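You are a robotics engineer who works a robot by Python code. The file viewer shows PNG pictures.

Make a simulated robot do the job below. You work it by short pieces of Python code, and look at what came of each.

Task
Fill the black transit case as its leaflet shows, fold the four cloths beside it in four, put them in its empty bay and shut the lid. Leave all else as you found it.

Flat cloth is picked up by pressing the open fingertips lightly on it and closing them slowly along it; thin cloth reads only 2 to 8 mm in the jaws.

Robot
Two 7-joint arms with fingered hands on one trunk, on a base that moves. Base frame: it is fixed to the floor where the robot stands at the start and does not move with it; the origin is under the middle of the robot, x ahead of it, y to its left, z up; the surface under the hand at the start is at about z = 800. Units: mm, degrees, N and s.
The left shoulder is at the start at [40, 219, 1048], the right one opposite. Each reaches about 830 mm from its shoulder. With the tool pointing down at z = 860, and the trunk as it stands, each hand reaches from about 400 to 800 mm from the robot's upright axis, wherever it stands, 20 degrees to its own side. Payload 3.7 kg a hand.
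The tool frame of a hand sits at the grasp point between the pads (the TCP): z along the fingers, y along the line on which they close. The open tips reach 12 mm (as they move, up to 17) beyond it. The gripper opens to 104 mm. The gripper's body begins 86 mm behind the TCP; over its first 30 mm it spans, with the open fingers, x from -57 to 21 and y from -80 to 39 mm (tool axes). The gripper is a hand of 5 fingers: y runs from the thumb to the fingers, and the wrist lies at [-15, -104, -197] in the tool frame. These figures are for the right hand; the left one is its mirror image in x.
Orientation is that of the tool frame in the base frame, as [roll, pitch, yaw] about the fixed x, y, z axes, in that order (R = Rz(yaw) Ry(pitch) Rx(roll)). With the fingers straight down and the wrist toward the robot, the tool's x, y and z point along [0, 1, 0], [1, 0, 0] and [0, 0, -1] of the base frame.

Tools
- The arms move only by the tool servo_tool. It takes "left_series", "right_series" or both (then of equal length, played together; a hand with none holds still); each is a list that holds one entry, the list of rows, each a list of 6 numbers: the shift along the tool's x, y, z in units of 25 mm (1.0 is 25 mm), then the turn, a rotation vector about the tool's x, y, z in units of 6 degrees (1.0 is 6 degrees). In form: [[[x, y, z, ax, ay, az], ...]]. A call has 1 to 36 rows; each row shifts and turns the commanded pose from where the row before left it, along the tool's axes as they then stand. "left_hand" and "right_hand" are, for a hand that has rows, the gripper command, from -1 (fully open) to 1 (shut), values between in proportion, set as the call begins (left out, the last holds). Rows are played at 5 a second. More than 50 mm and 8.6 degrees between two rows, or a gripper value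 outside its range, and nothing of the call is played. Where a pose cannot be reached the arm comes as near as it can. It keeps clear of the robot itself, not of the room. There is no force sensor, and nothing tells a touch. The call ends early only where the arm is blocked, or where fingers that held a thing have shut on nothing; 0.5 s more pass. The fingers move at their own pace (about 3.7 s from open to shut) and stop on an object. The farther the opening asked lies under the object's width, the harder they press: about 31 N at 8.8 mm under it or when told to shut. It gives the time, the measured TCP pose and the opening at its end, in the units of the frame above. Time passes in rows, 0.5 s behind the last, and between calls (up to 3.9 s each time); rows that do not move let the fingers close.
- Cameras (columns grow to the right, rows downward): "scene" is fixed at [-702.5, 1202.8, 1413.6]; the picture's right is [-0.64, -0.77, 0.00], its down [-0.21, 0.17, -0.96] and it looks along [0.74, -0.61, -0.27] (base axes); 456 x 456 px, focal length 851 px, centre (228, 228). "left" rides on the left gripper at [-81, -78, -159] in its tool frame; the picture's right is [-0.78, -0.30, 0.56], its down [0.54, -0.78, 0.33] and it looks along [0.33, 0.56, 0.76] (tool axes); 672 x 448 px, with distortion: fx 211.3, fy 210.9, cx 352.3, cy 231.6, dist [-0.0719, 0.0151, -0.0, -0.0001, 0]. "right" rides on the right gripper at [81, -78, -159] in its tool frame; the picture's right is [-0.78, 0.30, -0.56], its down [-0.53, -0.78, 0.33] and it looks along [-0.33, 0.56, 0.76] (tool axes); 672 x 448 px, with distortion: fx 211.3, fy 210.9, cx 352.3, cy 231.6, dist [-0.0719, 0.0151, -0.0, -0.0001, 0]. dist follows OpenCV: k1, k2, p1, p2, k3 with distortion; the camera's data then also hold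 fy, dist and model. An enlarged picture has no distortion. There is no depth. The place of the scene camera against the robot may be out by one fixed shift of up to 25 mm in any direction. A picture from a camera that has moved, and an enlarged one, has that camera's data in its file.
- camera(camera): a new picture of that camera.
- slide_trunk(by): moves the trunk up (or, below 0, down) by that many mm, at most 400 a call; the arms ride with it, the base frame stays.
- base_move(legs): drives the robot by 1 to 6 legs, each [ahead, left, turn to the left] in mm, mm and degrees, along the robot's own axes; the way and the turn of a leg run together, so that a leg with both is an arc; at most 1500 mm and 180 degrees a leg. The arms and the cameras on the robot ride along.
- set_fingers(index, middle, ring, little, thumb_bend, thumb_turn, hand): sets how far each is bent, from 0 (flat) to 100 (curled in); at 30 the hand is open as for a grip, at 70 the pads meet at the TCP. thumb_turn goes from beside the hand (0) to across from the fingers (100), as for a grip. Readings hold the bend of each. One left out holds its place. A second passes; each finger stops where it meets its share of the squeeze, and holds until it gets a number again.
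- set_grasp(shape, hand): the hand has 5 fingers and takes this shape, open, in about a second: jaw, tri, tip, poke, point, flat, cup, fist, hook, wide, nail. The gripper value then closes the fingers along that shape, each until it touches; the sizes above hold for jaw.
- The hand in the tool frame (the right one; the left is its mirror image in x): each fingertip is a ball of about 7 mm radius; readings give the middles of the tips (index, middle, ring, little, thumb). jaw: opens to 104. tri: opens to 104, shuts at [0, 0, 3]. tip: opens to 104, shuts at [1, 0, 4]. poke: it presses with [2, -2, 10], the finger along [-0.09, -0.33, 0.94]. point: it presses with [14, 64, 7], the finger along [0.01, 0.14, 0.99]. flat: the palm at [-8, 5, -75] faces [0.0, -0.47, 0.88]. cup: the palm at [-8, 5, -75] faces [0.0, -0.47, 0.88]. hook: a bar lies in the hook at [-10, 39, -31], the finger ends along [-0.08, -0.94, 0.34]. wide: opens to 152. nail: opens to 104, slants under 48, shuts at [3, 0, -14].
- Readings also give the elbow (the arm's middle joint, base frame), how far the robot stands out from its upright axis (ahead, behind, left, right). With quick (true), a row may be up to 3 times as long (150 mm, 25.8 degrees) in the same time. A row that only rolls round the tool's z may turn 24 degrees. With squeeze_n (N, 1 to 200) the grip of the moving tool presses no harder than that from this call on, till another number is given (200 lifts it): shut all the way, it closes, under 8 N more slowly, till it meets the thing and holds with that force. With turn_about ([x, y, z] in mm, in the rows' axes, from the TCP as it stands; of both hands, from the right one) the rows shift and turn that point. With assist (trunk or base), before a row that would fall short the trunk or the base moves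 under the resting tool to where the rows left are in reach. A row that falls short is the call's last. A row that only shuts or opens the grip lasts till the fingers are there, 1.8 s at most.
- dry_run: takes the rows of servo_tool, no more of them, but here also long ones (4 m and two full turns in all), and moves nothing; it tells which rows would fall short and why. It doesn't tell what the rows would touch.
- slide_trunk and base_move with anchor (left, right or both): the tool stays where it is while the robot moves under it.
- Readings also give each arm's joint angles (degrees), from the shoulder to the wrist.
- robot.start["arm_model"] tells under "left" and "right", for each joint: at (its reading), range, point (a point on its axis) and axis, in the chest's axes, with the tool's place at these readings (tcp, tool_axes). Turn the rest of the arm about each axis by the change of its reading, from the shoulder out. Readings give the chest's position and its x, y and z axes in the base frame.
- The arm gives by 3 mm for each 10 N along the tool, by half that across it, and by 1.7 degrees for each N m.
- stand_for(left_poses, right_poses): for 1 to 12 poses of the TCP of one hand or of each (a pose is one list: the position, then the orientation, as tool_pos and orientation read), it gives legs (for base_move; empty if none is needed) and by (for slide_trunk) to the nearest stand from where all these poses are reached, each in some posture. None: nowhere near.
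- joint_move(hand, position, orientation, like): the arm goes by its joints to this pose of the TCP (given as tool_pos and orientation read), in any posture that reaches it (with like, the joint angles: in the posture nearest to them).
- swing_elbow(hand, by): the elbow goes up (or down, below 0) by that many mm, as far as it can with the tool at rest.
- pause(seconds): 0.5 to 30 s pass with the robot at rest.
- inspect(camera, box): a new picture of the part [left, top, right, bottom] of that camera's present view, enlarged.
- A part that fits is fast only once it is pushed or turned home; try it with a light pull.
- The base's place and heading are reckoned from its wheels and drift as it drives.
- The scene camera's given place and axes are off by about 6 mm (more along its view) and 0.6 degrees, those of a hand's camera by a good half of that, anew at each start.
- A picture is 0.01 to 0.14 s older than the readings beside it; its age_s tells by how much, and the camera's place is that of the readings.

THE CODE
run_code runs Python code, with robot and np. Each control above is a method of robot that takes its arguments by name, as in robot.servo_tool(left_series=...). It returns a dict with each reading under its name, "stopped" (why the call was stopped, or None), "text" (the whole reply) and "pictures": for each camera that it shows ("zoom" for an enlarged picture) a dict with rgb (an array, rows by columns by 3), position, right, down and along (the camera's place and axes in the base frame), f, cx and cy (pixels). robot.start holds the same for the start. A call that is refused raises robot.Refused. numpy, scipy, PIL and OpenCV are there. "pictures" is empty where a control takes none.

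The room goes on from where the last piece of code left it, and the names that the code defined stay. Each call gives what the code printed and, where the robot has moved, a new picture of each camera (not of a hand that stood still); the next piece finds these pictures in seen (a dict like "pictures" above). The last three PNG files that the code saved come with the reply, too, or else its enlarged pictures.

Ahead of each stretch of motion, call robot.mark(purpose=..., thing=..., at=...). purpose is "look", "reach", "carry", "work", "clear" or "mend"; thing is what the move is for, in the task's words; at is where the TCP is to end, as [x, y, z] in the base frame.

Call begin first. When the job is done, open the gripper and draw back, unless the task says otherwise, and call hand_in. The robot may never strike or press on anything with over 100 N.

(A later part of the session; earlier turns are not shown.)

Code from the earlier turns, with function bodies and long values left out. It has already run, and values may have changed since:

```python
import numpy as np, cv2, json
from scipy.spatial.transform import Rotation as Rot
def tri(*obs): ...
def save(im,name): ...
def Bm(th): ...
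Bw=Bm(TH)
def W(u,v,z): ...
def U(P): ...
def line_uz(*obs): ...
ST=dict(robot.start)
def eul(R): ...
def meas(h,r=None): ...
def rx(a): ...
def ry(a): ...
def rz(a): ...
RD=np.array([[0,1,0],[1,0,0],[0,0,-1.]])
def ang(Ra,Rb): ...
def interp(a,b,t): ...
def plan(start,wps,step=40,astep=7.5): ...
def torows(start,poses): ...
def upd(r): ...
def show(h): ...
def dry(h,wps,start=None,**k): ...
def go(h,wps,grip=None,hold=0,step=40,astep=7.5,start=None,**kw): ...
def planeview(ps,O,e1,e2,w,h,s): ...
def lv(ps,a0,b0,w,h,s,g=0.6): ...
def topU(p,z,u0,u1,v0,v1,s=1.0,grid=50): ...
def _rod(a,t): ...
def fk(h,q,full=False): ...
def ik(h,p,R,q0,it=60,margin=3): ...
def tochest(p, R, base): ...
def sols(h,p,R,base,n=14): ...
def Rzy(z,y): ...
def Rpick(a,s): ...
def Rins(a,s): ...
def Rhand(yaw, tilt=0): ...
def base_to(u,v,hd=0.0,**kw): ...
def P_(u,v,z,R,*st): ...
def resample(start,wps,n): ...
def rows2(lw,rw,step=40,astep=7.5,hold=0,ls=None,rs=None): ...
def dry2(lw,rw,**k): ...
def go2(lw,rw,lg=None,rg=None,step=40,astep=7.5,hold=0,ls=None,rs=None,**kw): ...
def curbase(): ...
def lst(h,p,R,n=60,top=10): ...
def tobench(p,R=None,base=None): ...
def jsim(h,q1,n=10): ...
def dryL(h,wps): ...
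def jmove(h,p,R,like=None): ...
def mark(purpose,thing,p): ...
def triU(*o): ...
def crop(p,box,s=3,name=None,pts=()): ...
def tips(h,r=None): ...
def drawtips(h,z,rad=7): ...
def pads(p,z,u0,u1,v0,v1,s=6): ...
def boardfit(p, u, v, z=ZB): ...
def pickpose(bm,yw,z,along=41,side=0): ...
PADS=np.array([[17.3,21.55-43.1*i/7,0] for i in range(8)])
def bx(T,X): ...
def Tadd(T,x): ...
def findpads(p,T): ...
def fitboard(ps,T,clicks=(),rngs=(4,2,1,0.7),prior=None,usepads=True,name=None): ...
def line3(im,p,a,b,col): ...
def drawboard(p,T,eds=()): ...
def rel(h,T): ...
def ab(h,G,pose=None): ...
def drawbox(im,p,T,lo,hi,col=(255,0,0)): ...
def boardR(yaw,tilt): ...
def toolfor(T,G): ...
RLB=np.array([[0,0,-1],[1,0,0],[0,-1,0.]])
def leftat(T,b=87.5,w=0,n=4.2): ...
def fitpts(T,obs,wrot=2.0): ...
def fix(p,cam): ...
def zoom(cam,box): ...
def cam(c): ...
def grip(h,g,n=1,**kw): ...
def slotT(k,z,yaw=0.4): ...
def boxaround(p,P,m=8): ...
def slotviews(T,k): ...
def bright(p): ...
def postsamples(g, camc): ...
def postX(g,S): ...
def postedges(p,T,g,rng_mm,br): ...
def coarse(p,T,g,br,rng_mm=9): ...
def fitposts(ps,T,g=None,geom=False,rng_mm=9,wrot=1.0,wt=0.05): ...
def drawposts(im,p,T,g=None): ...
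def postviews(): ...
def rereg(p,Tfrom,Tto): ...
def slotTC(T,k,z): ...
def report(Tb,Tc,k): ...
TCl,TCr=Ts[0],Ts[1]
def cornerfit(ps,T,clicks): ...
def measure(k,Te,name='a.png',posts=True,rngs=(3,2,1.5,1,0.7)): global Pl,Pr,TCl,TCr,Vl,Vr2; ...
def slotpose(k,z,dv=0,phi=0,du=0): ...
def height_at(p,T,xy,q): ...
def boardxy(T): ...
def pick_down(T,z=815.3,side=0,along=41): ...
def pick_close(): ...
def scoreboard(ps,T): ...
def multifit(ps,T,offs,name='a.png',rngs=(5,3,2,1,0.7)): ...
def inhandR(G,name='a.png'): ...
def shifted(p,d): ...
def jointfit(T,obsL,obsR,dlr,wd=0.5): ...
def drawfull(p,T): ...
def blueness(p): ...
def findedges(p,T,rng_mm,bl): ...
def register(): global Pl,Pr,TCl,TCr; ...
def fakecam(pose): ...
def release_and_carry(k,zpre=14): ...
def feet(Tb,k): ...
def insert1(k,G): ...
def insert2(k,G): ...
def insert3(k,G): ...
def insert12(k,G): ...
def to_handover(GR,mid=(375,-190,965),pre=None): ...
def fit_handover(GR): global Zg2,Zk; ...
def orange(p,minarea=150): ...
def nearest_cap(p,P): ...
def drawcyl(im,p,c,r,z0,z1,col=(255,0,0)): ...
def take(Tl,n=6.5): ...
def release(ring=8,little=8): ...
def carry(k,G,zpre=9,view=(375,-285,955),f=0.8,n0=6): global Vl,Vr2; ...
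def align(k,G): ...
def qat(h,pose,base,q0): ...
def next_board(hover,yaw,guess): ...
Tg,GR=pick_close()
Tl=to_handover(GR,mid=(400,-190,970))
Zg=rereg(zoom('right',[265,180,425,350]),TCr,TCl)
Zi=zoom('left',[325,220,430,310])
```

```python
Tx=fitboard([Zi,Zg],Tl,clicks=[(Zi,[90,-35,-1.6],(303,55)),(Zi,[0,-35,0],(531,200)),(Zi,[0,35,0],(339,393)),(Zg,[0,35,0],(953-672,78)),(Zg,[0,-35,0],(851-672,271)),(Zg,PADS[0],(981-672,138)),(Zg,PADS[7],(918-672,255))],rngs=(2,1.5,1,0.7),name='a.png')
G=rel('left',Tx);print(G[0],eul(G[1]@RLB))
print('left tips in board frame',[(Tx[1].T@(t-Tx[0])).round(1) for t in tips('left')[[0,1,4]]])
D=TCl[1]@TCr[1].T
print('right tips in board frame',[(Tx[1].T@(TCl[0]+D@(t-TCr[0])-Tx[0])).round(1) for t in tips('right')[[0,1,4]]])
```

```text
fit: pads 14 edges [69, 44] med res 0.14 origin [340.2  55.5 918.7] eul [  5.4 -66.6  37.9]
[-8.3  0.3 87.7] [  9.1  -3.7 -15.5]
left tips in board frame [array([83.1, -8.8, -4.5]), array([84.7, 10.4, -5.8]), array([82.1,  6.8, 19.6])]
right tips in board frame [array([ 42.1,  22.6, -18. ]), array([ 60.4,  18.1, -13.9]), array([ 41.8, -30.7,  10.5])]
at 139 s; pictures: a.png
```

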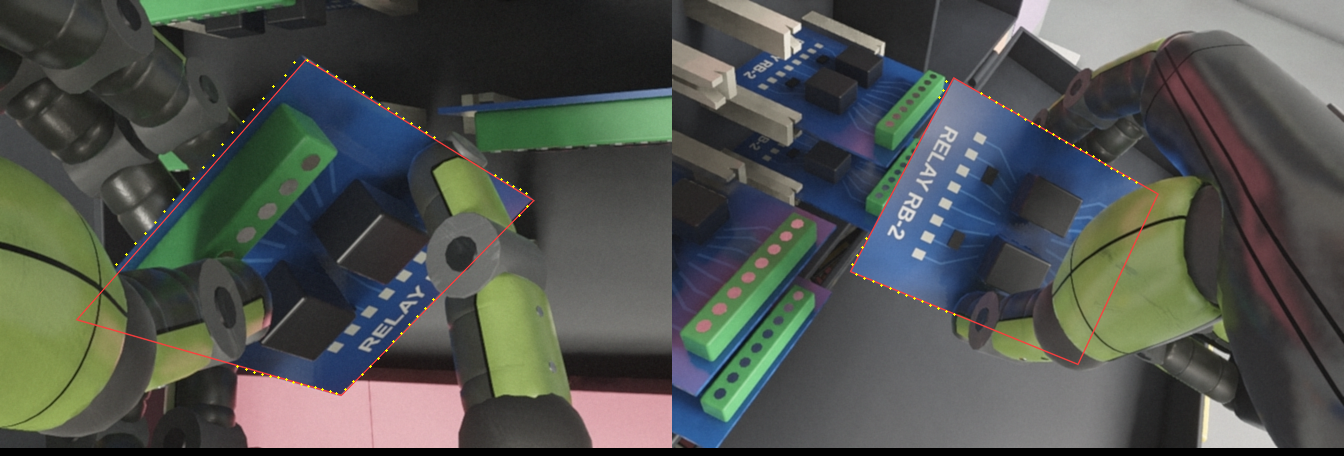

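```python
K=(2,0)
mark('clear','relay board',(380,-290,955))
upd(robot.set_fingers(hand='right',index=36,middle=36,thumb_bend=41))
print(ST['left_fingertips'],ST['left_finger_gap'],ST['right_fingertips'])
Zg=rereg(zoom('right',[265,180,425,350]),TCr,TCl);Zi=zoom('left',[325,220,430,310])
save(np.hstack([Zi['rgb'],Zg['rgb']]),'a.png')
```

```text
[[-6.8, 18.7, 6.1], [11.7, 16.1, 7.0], [25.4, -3.5, -65.7], [36.8, -5.1, -71.6], [3.9, -6.0, 2.9]] 13.0 [[5.7, 50.8, 3.7], [-11.4, 50.5, 3.5], [-31.5, 88.0, -14.8], [-49.8, 72.4, -30.9], [2.8, -45.5, 2.0]]
at 140 s; pictures: scene, right, a.png
```

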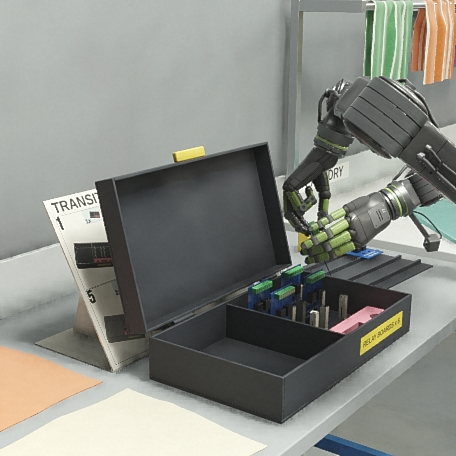

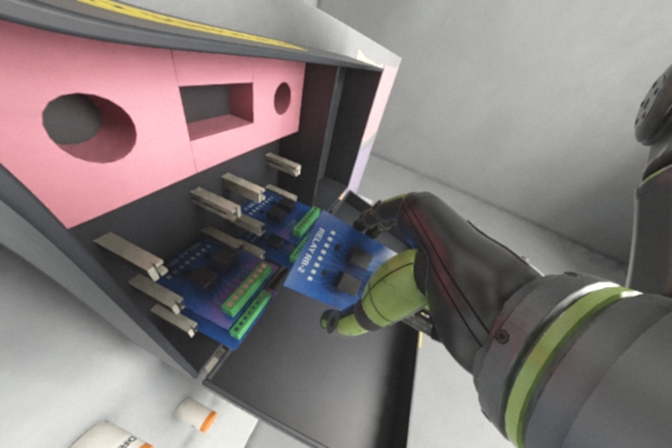

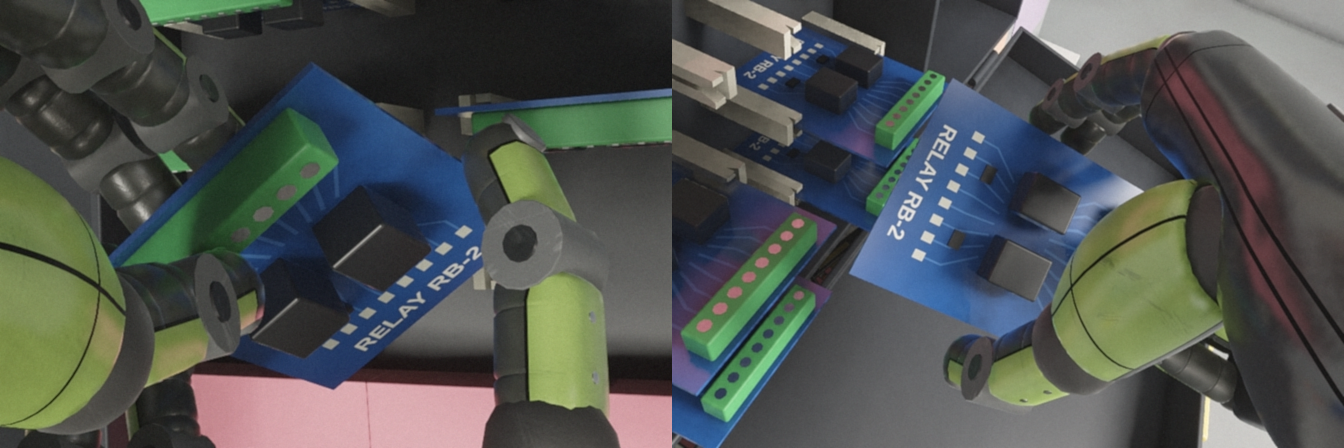

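```python
T=fitboard([Zi,Zg],Tx,clicks=[(Zi,[90,-35,-1.6],(311,61)),(Zi,[0,35,0],(333,388)),(Zi,PADS[7],(464,231)),(Zg,[0,35,0],(951-672,78)),(Zg,[0,-35,0],(849-672,273))],rngs=(2,1.5,1,0.7),name='c.png')
GL=rel('left',T);print(GL[0],eul(GL[1]@RLB))
print('left tips in board frame',[(T[1].T@(t-T[0])).round(1) for t in tips('left')[[0,1,4]]])
for z in (62,9,-47): print(qat('left',toolfor(slotpose(K,z),GL),curbase(),[-24,101,39,140,68,-63,63]))
```

```text
fit: pads 16 edges [67, 48] med res 0.23 origin [338.9  55.  919.4] eul [  0.9 -65.   36.3]
[-7.8 -1.4 86.9] [10.2 -3.9 -9.5]
left tips in board frame [array([82.7, -7.8, -5.5]), array([83.1, 10.9, -5.9]), array([82.8,  6.6, 17.5])]
[-19. 108.  44. 136.  80. -67.  53.]
[-25. 106.  39. 140.  67. -63.  59.]
None
at 140 s; pictures: c.png
```

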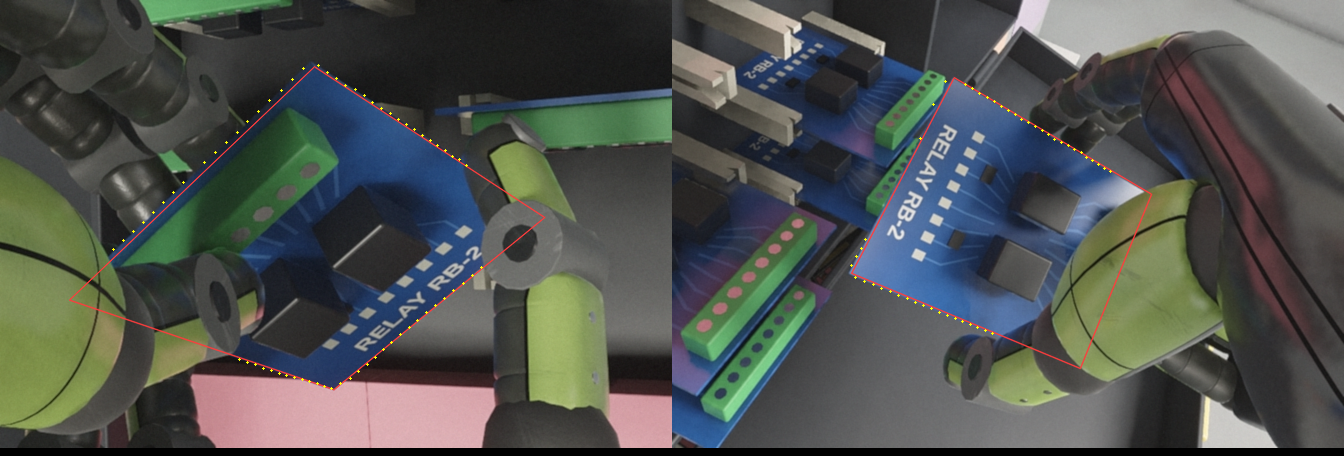

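```python
GL=carry(K,GL,zpre=20,view=(385,-330,955))
b=curbase();b=(b[0],b[1],b[2],b[3]-75)
for k in ((2,0),(2,1)): print(qat('left',toolfor(slotpose(k,-47),GL),b,ST['left_joint angles']))
```

```text
every row is in reach
None
left uvz [329.2 128.3 956.4] eul [170.5  -8.3  82.1] gap 9.2 q [-32.5, 107.2, 50.5, 140.5, 68.2, -69.4, 59.4] elbow [  39.7  386.8 1132.1] t 145.3
right uvz [ 383.9 -329.7  956.8] eul [ 179.8   13.4 -176.3] gap 81.1 q [82.6, 57.1, -60.0, 102.1, 111.3, -80.3, -51.7] elbow [ 152.5 -607.8 1033.1] t 145.3
posts: n 46 origin [389.5  74.8 851.1] eul [-0.5 -0.1  0.1]
med 0.05
posts: n 36 origin [389.9  77.4 851.9] eul [-1.9 -0.2  0.7]
med 0.07
score 15
fit: pads 0 edges [17, 1] med res 0.05 origin [384.3  95.8 811.4] eul [-118.1  -21.6   32. ]
foot L [ 61.9 -75.5 -68.3] foot R [ 25.2  10.  -10.7] top [114.7  11.2  -6.1]
in left [-45.3  35.1 147.8] [-71.5 -60.5 123.2] [[-7.2, 15.0, 5.7], [12.2, 12.1, 6.6], [25.4, -3.5, -65.7], [36.8, -5.1, -71.6], [3.9, -6.0, 2.9]]
None
None
at 145 s; pictures: scene, right, left, a.png, b.png
```

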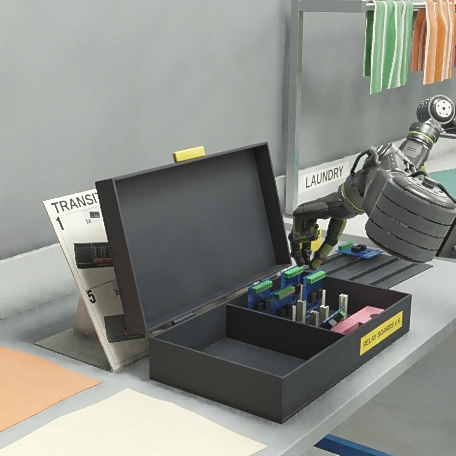

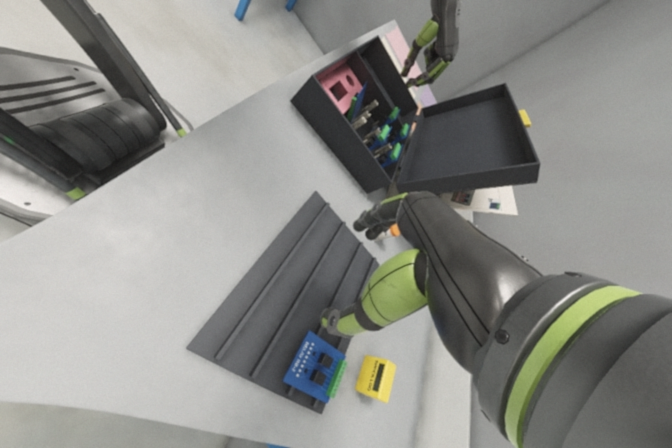

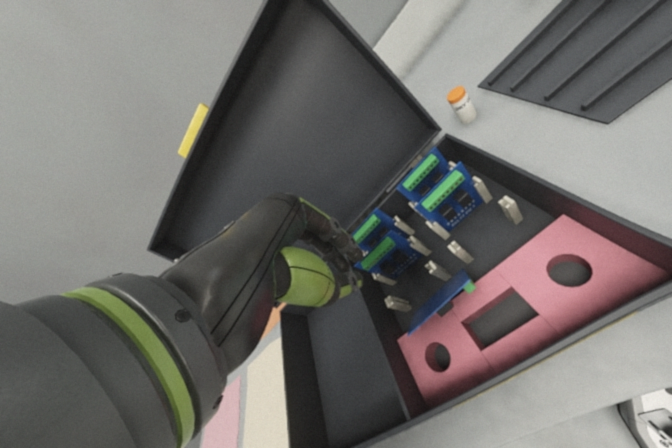

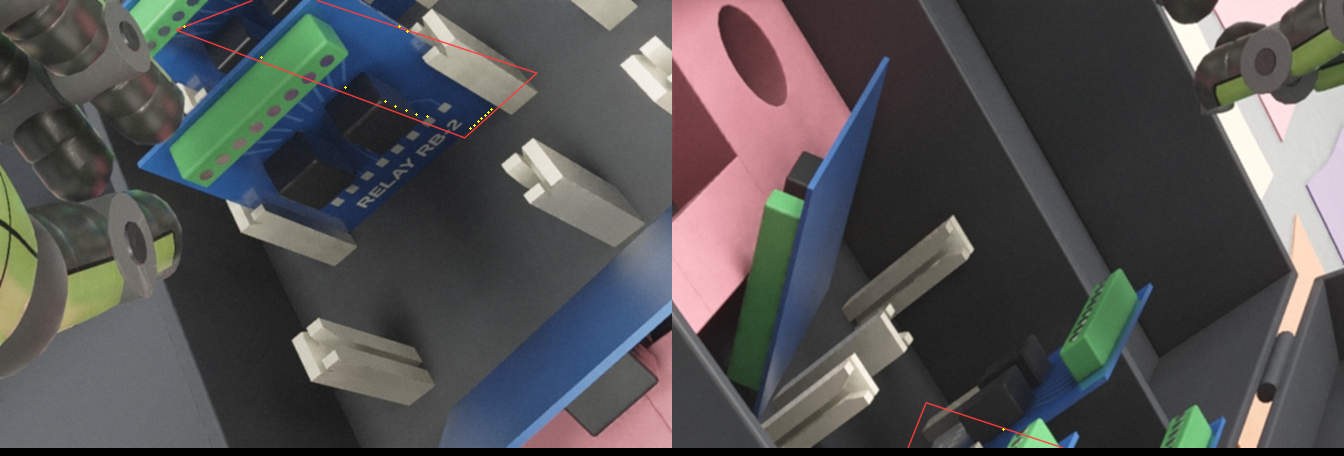

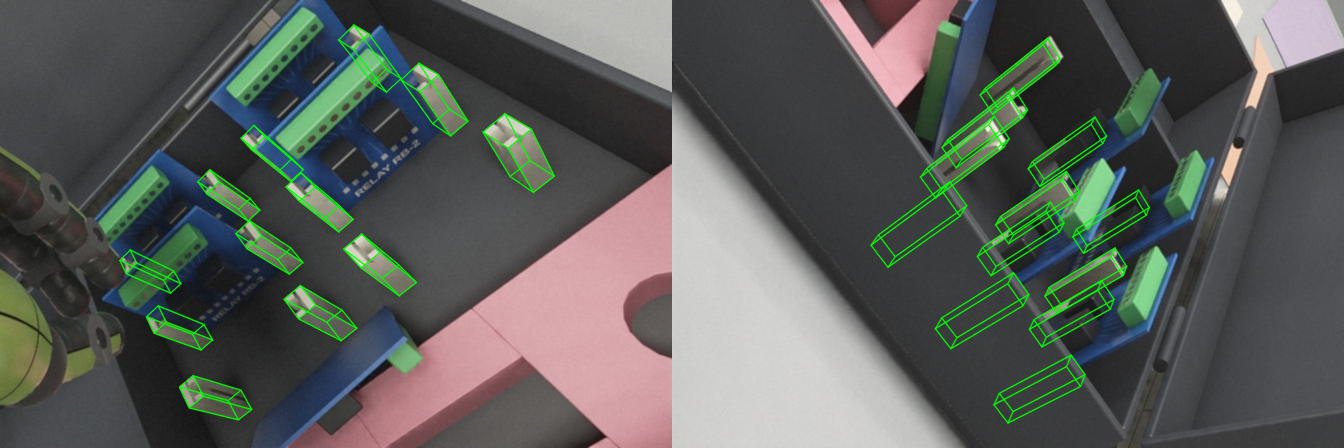

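```python
Fl=zoom('left',[385,245,520,385]);Fr=zoom('right',[325,65,400,140]);Fs=zoom('scene',[300,280,376,356])
save(Fl['rgb'],'a.png');save(Fr['rgb'],'b.png');save(Fs['rgb'],'c.png')
```

```text
at 145 s; pictures: a.png, b.png, c.png
```

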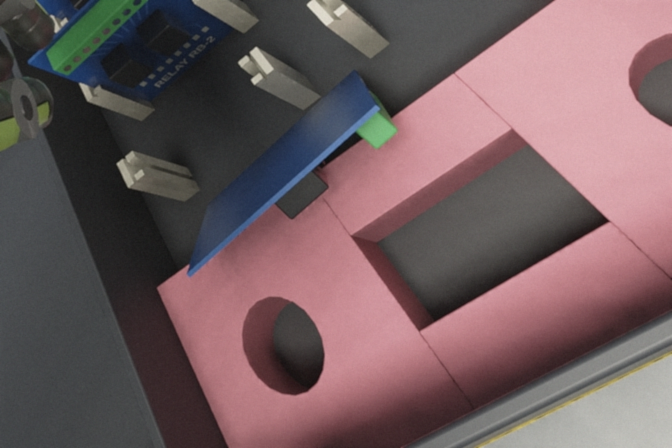

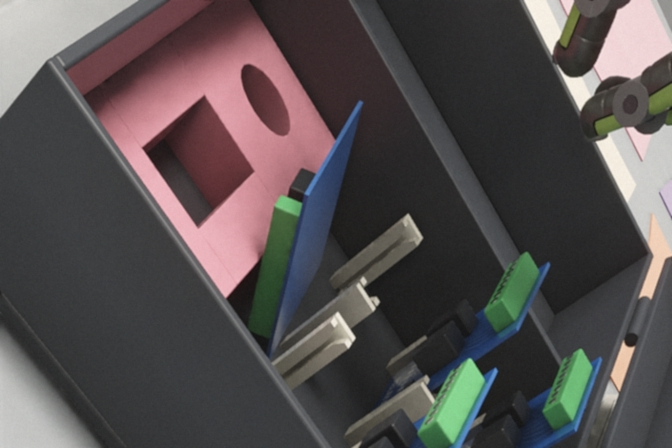

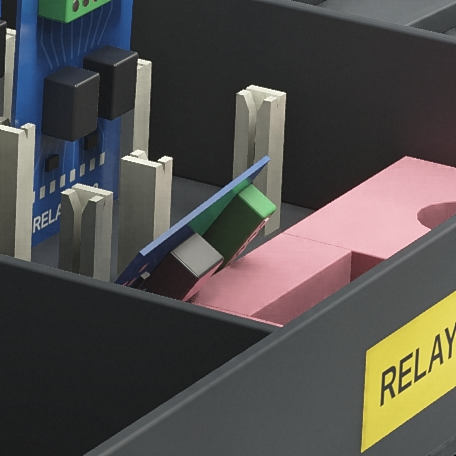

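```python
Fr2=rereg(Fr,TCr,TCl)
Tf0=(W(290,150,840),Bw@np.c_[[0,-1,0],[-0.57,0,0.82],[-0.82,0,-0.57]]);Tf0=(Tf0[0],Rot.from_matrix(Tf0[1]).as_matrix())
Tf=fitpts(Tf0,[(Fl,[0,35,-1.6],(187,273)),(Fl,[90,35,-1.6],(378,104)),(Fl,[90,-35,-1.6],(356,72)),(Fl,[0,-35,-1.6],(205,212)),(Fr2,[0,35,-1.6],(363,104)),(Fr2,[90,35,-1.6],(307,197)),(Fr2,[90,-35,-1.6],(272,359))],wrot=0.001)
print([U(bx(Tf,X)) for X in ([0,35,0],[90,35,0],[0,-35,0],[90,-35,0])]);print((Bw.T@Tf[1]).round(2))
save(np.hstack([drawfull(Fl,Tf),drawfull(Fr2,Tf)]),'a.png')
np.set_printoptions(precision=2)
print('foam corners',triU((Fl,157,287),(Fr2,250,0)), triU((Fl,420,331),(Fr2,205,95)),triU((Fl,512,128),(Fr2,199,226)),triU((Fl,351,234),(Fr2,253,172)),triU((Fl,610,221),(Fr2,143,148)))
print((Bw.T@Tf[1]));np.set_printoptions(precision=1)
```

```text
res [ -1.7   1.7  -0.4  -0.3  -6.3   0.9   0.9  -9.1  -2.2  -7.    5.1  -1.9
 -12.3   6.4] d [13.5 11.1 -4.5  1.1  1.5  5.9]
[array([286.5, 154.8, 864.6]), array([295.7,  65.3, 862.2]), array([325. , 160.3, 806.4]), array([334.2,  70.8, 804. ])]
[[ 0.1 -0.6 -0.8]
 [-1.  -0.1 -0.1]
 [-0.   0.8 -0.6]]
foam corners (array([259.3, 154.7, 863.4]), [30.7, 30.7]) (array([246.3, 106.1, 831.1]), [0.3, 0.3]) (array([278.6,  42.5, 830.4]), [0.3, 0.3]) (array([278.8, 106. , 830.6]), [0.2, 0.2]) (array([246.6,  42.4, 829.5]), [0.1, 0.1])
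[[ 0.1  -0.55 -0.83]
 [-0.99 -0.08 -0.07]
 [-0.03  0.83 -0.55]]
at 145 s; pictures: a.png
```

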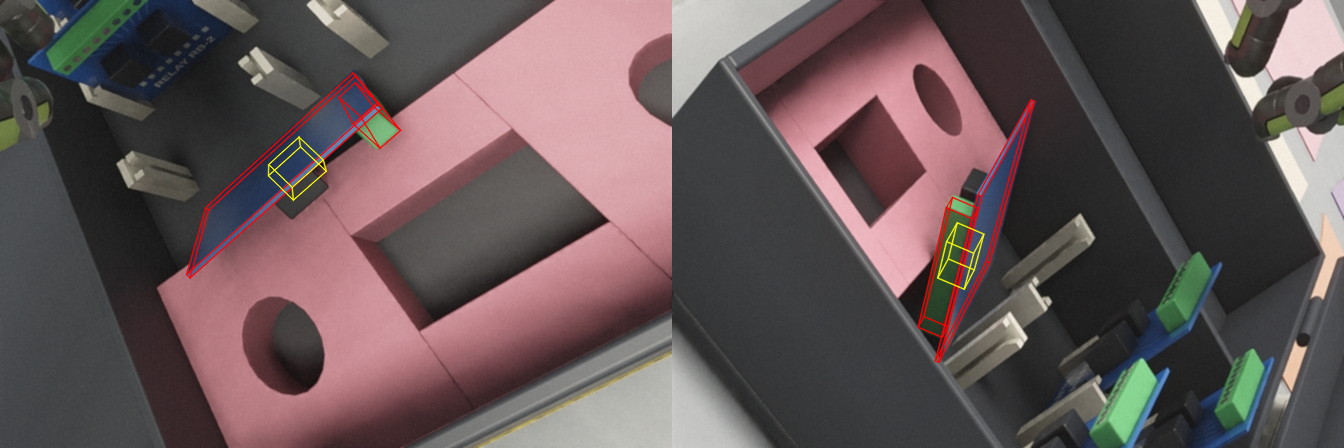

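```python
mark('mend','relay board',(319,134,869))
upd(robot.set_fingers(hand='left',index=61,middle=61,thumb_bend=43));print(ST['left_fingertips'])
Rm=rz(3)@RD
dryL('left',[P_(319,134,915,Rm),P_(319,134,869,Rm)])
RRB=RLB  # same tool axes on the block for the right hand
def rightat(T,b=87.0,w=0,n=5.0): return (bx(T,[b,w,n]),T[1]@RLB)
Gm=(np.array([21,0,30.]),np.c_[[-1,0,0],[0,0,-1],[0,-1,0]].astype(float))
print(np.linalg.det(Gm[1]))
for o,phi in [((365,45,940),-45),((375,30,935),-50)]:
    Th=(W(*o),boardR(0,5)@rz(phi));pl=toolfor(Th,Gm);pr=rightat(Th)
    print(U(pl[0]),U(pr[0]),qat('left',pl,curbase(),ST['left_joint angles']),qat('right',pr,curbase(),ST['right_joint angles']))
print(qat('right',rightat(slotpose((2,1),-45)),curbase(),[80,40,-70,110,80,-70,30]))
```

```text
[[-6.4, 21.7, 6.0], [11.1, 19.9, 5.0], [25.4, -3.5, -65.7], [36.8, -5.1, -71.6], [6.4, -34.0, 4.4]]
2 every row is in reach
1.0
[368.1  51.4 975.9] [ 365.4  -16.5 1001.7] [-45. 106.  53. 121. 106. -38.  59.] [ 92.  22. -74. 114.  60. -69. 114.]
[378.2  33.2 971.3] [374.9 -36.6 991.1] [-47. 112.  55. 121. 101. -39.  66.] [ 88.  27. -74. 117.  57. -63. 114.]
[  91.  -10.  -83.   94.   54. -104.   96.]
at 147 s; pictures: scene, left
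```

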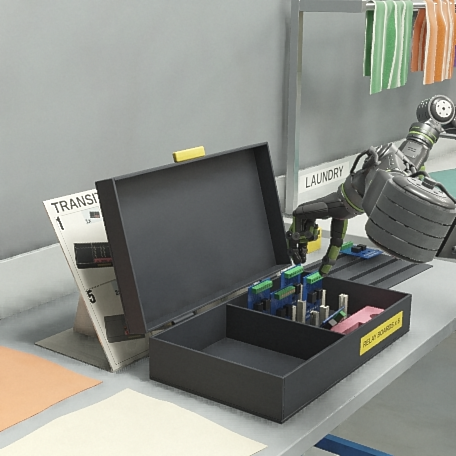

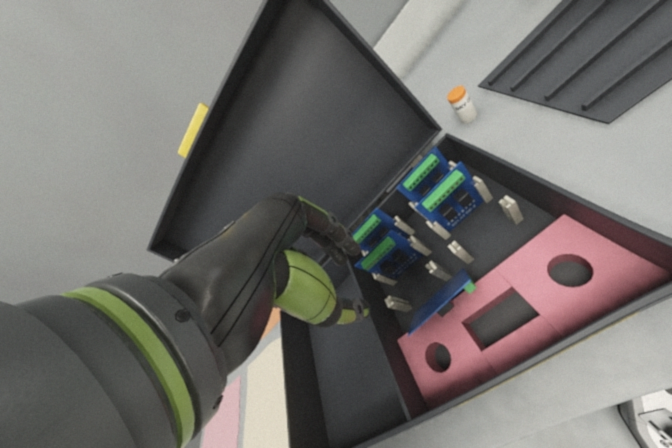

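```python
go('left',[P_(319,133,915,Rm,20),P_(319,133,885,Rm,12)],astep=4)
print(ST['left_fingertips'],[U(t) for t in tips('left')[[0,1,4]]])
if ST['left_fingertips'][4][1]<-39.5:
    go('left',[P_(319,133,867,Rm,7)])
    print([U(t) for t in tips('left')[[0,1,4]]])
Fl=zoom('left',[310,225,450,365]);Fr=zoom('right',[325,55,415,140]);Fs=zoom('scene',[290,265,366,341])
save(Fl['rgb'],'a.png');save(Fr['rgb'],'b.png');save(Fs['rgb'],'c.png')
```

```text
left uvz [318.8 133.5 884.1] eul [-179.9   -0.2   92.8] gap 50.3 q [-40.2, 108.0, 44.1, 139.0, 65.1, -67.4, 73.3] elbow [  53.9  385.4 1122.9] t 148.7
  err [-0.2  0.5 -0.9] 0.3
[[-6.4, 21.7, 6.0], [11.0, 18.7, 4.1], [25.4, -3.5, -65.7], [36.8, -5.1, -71.6], [6.8, -42.9, 2.9]] [array([340.7, 128.1, 878. ]), array([336.9, 145.4, 880. ]), array([275.6, 138.2, 881.3])]
left uvz [318.8 132.  867.6] eul [179.9   0.   93.1] gap 51.1 q [-42.6, 108.3, 42.5, 139.5, 60.9, -65.9, 76.2] elbow [  57.7  384.5 1120. ] t 149.9
  err [-0.2 -1.   0.6] 0.1
[array([341.2, 127.7, 862.3]), array([336.9, 144. , 863.5]), array([275.6, 136.5, 864.6])]
at 150 s; pictures: scene, left, a.png, b.png, c.png
```

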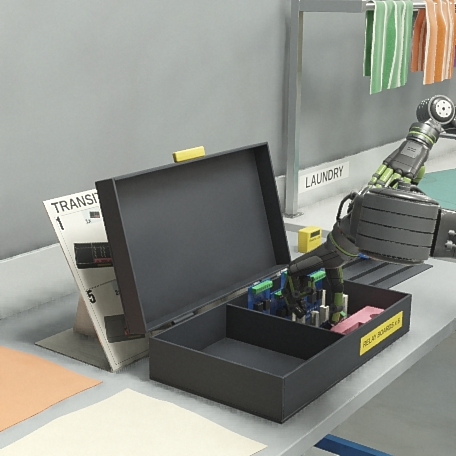

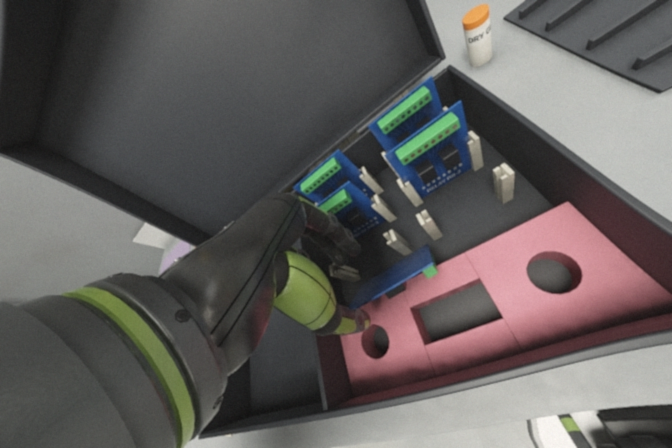

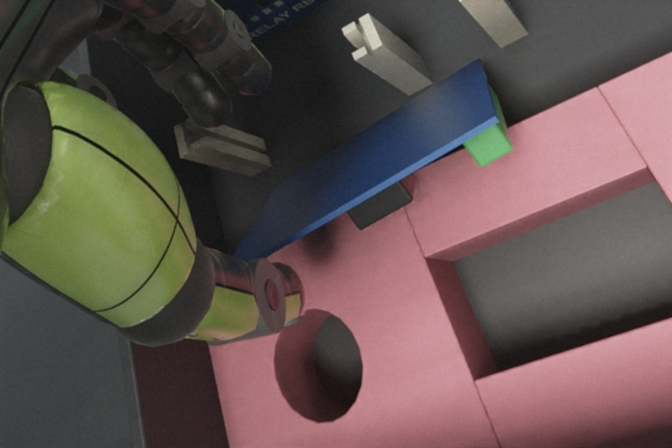

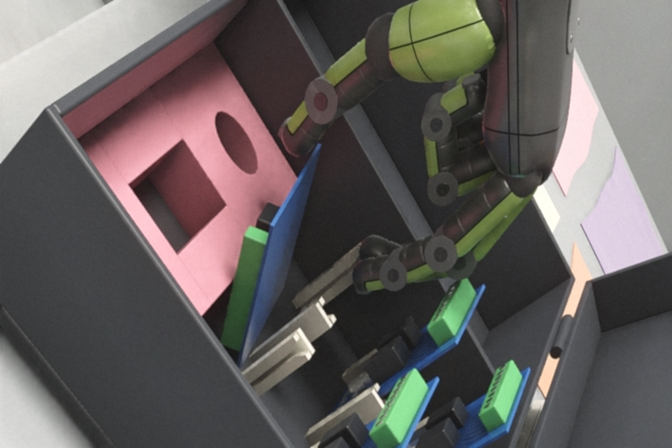

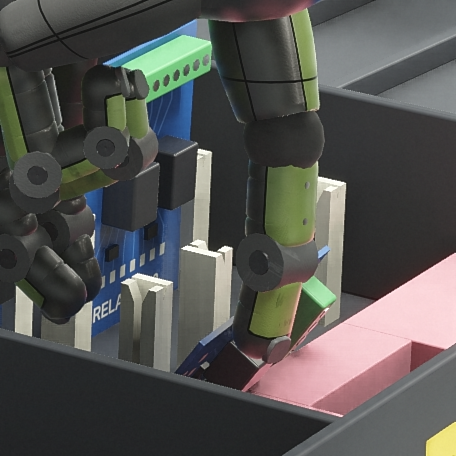

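```python
go('left',[P_(320,132.5,863.5,Rm,4)])
grip('left',1,squeeze_n=12)
grip('left',1,n=2)
Fl=zoom('left',[310,225,450,365]);Fr=zoom('right',[325,55,415,140]);Fs=zoom('scene',[290,265,366,341])
save(Fl['rgb'],'a.png');save(Fr['rgb'],'b.png');save(Fs['rgb'],'c.png')
```

```text
left uvz [320.7 132.7 863.8] eul [180.    0.   93.1] gap 51.2 q [-43.3, 108.7, 42.1, 139.1, 60.1, -65.2, 76.5] elbow [  59.6  384.  1120. ] t 150.8
  err [0.7 0.2 0.3] 0.1
None gap 23.2 [[-9.5, 6.7, 3.5], [8.7, 11.3, 3.6], [25.6, -6.7, -54.5], [36.2, -8.2, -61.8], [-0.6, -32.1, 3.0]]
None gap 0.8 [[-9.1, 2.7, 3.7], [9.3, 3.3, 4.9], [25.6, -6.7, -54.5], [36.2, -8.2, -61.8], [-0.4, -13.9, 2.6]]
at 152 s; pictures: scene, left, a.png, b.png, c.png
```

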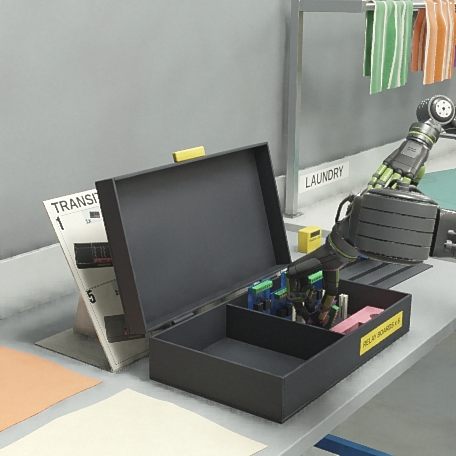

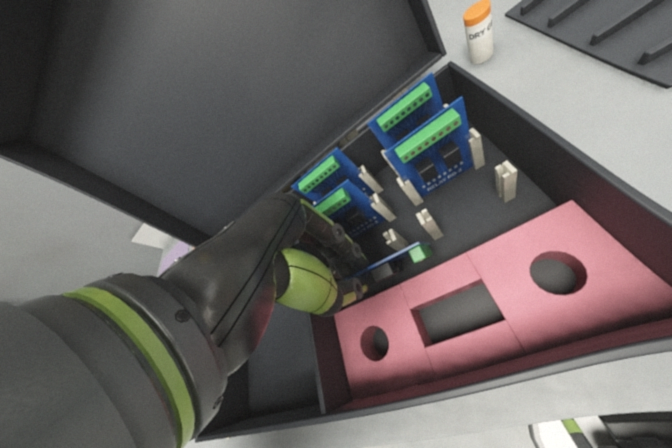

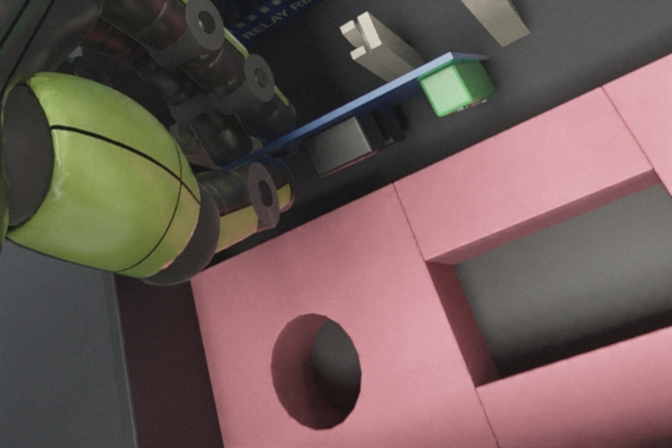

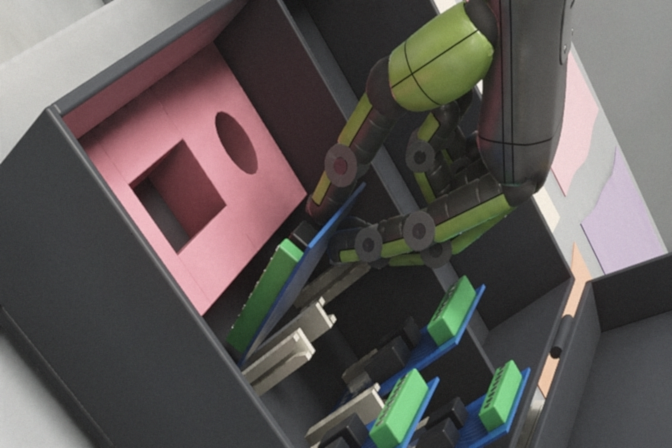

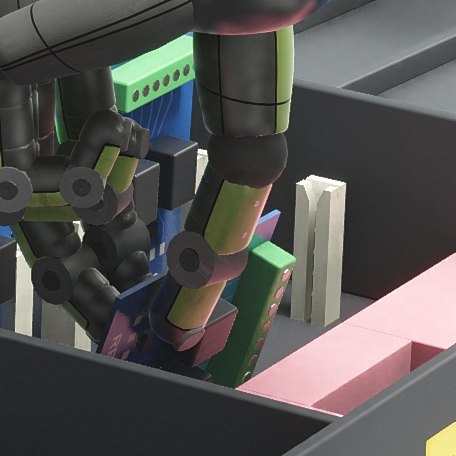

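```python
p,R=meas('left')
r=upd(robot.servo_tool(left_series=[[[0.]*6]*3+torows((p,R),plan((p,R),[(p+W(-2,0,9),R,3)]))]));print(r['stopped'],ST['left_fingertips'],ST['left_finger_gap']);show('left')
Fl=zoom('left',[310,225,450,365]);Fr=zoom('right',[325,55,415,140]);Fs=zoom('scene',[290,265,366,341])
save(Fl['rgb'],'a.png');save(Fr['rgb'],'b.png');save(Fs['rgb'],'c.png')
```

```text
None [[-7.6, 2.3, 4.2], [8.1, 1.5, 4.4], [25.0, -5.7, -65.0], [36.9, -4.9, -70.3], [0.0, -10.6, 3.3]] 0.0
left uvz [318.7 132.7 872. ] eul [179.9  -0.1  93.1] gap 0.0 q [-41.7, 108.3, 42.6, 139.5, 61.9, -66.2, 75.5] elbow [  56.7  384.6 1121.1] t 154.2
at 154 s; pictures: scene, left, a.png, b.png, c.png
```

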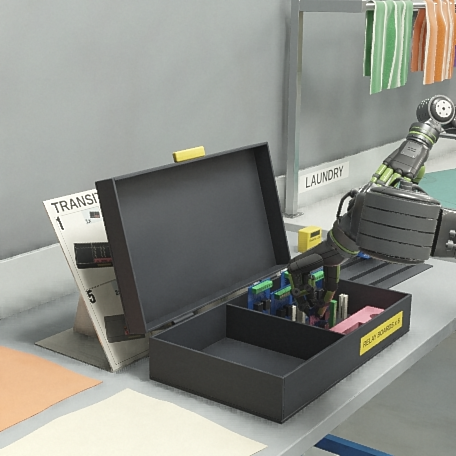

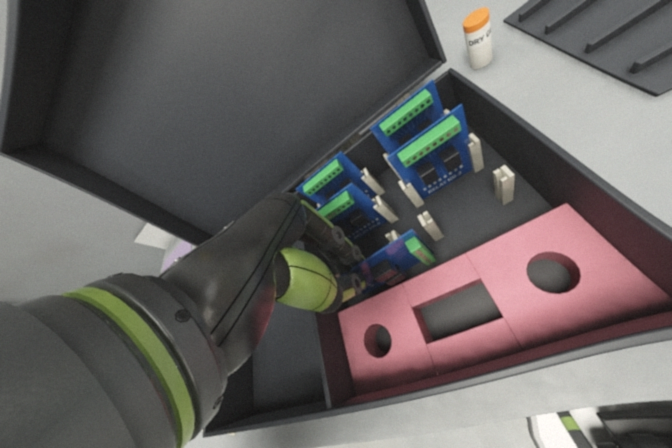

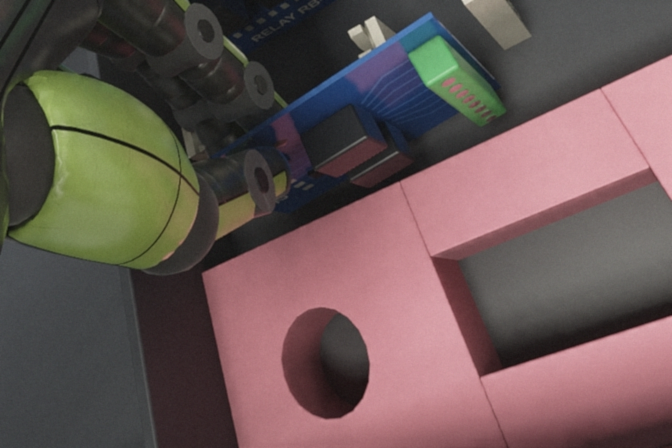

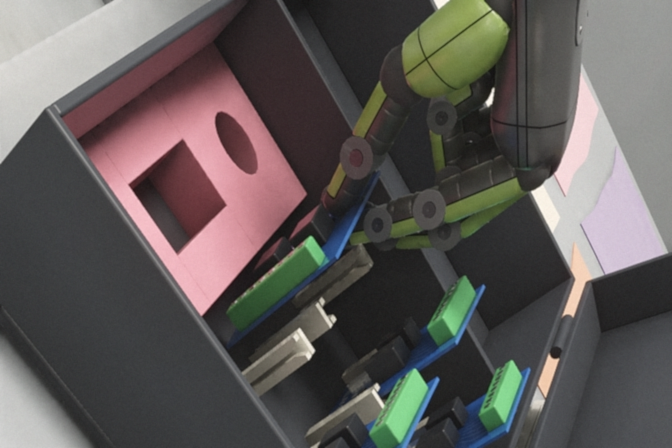

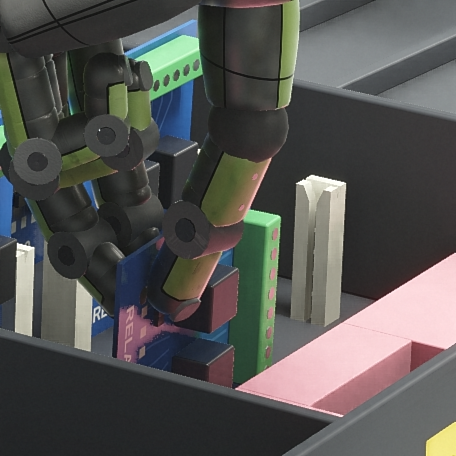

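```python
Fr2=rereg(Fr,TCr,TCl)
T0_=ab('left',(np.array([21,-4.5,25.]),Gm[1]))
Tf=fitpts(T0_,[(Fl,[90,35,-1.6],(430,13)),(Fl,[90,-35,0],(499,88)),(Fr2,[0,35,-1.6],(381,174)),(Fr2,[90,35,-1.6],(337,262)),(Fr2,[90,-35,-1.6],(232,345))],wrot=0.2)
Tf=fitboard([Fl,Fr2],Tf,rngs=(2,1.2,0.7),usepads=False)
GM=rel('left',Tf);print(GM[0],eul(GM[1]@Gm[1].T));print([(Tf[1].T@(t-Tf[0])).round(1) for t in tips('left')[[0,1,4]]])
save(np.hstack([drawfull(Fl,Tf),drawfull(Fr2,Tf)]),'a.png')
```

```text
res [ -0.5  -5.6  -6.2   0.3   0.8  -0.5   2.2  -6.2 -10.8   5.3] d [-0.   5.2  0.5  2.4  0.5  2. ]
fit: pads 0 edges [50, 35] med res 0.14 origin [313.1 157.7 844.7] eul [ 90.3   0.8 -83.8]
[25.3 -4.2 27.4] [-0.2  0.7 -3.1]
[array([32.9, 23.6, -4.8]), array([17.2, 23.2, -4.9]), array([24.6, 24.4,  7.6])]
at 154 s; pictures: a.png
```

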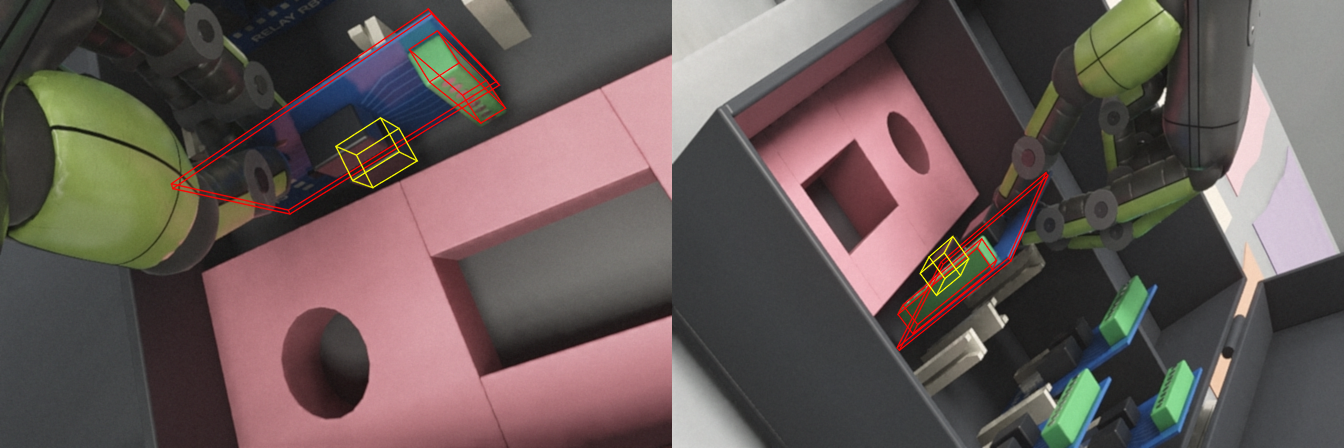

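```python
TH2=(W(345,60,945),boardR(0,5)@rz(-45))
pl=meas('left');pr=meas('right');hl=toolfor(TH2,GM)
GRb=(np.array([0,0.0,87.0]),rx(7)@RLB.T)
Lw=[(pl[0]+[0,0,50],pl[1]),(pl[0]+[0,0,100],pl[1]),hl,hl,hl,(hl[0]+hl[1]@[0,0,-60],hl[1]),P_(330,290,1020,RD),P_(330,290,1020,RD),P_(330,290,1020,RD)]
Rw=[interp(pr,rightat(TH2,140),0.33),interp(pr,rightat(TH2,140),0.66),rightat(TH2,140),rightat(TH2,110),rightat(TH2),rightat(TH2),toolfor(slotpose((2,1),62),GRb),toolfor(slotpose((2,1),5),GRb),toolfor(slotpose((2,1),-47),GRb)]
a=[];b=[];cl,cr=pl,pr
for l,r_ in zip(Lw,Rw):
    n=max(len(plan(cl,[l],120,20)),len(plan(cr,[r_],120,20)));a+=[interp(cl,l,(i+1)/n) for i in range(n)];b+=[interp(cr,r_,(i+1)/n) for i in range(n)];cl,cr=l,r_
print(len(a),robot.dry_run(left_series=[torows(pl,a)],right_series=[torows(pr,b)])['text'])
print(U(hl[0]),U(rightat(TH2,140)[0]))
```

```text
15 every row is in reach
left fingertips at the last pose, as now bent (base frame): [[254.0, 354.0, 1016.0], [249.0, 370.0, 1016.0], [240.0, 385.0, 1085.0], [237.0, 397.0, 1090.0], [240.0, 359.0, 1017.0]]
right fingertips at the last pose, as now bent (base frame): [[365.0, 119.0, 894.0], [369.0, 102.0, 894.0], [407.0, 91.0, 918.0], [394.0, 69.0, 932.0], [273.0, 93.0, 884.0]]
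[351.2  61.8 981.9] [ 348.6  -39.  1044.1]
at 154 s; pictures: scene
```

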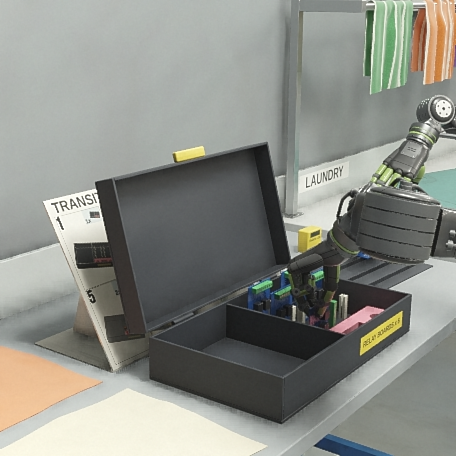

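```python
mark('mend','relay board',U(hl[0]))
upd(robot.set_grasp(hand='right',shape='tri'))
Ll=plan(pl,[(pl[0]+[0,0,60],pl[1],15),(pl[0]+W(5,-10,100),pl[1],22),hl+(25,)],astep=6)
Rr=resample(pr,[rightat(TH2,135)],len(Ll)+2);Ll+=[Ll[-1]]*2
print(len(Ll),ang(pr[1],rightat(TH2,135)[1])/len(Ll))
r=upd(robot.servo_tool(left_series=[torows(pl,Ll)],right_series=[torows(pr,Rr)],right_hand=0.33));print(r['stopped']);show('left');show('right');print(ST['left_fingertips'],ST['right_fingertips'])
Te=ab('left',GM)
P=bx(Te,[[0,35,0],[0,-35,0],[90,35,0],[90,-35,0],[90,0,15]])
Hl,Hr=[zoom(c,boxaround(cam(c),P,14)) for c in ('left','right')]
save(np.hstack([drawfull(Hl,Te),drawfull(Hr,Te)]),'a.png');save(np.hstack([Hl['rgb'],Hr['rgb']]),'b.png')
```

```text
16 6.808102968498724
None
left uvz [350.9  63.2 981.5] eul [-175.6   45.9   90.7] gap 0.0 q [-41.3, 100.3, 51.1, 123.5, 109.2, -39.7, 53.0] elbow [  28.1  397.2 1092.9] t 159.3
right uvz [ 349.9  -34.9 1041.6] eul [-173.3  -44.8   85.1] gap 34.9 q [97.2, 24.6, -71.0, 116.4, 66.7, -71.4, 113.5] elbow [ 259.7 -466.7 1090.7] t 159.3
[[-9.5, 1.6, 3.2], [9.9, 1.1, 4.2], [24.8, -5.1, -67.0], [36.9, -4.9, -70.3], [0.0, -10.6, 3.3]] [[8.8, 24.3, 3.7], [-9.0, 24.8, 3.4], [-24.3, -6.8, -55.3], [-35.3, -8.4, -61.3], [0.6, -25.7, 2.8]]
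at 159 s; pictures: scene, right, left, a.png, b.png
```

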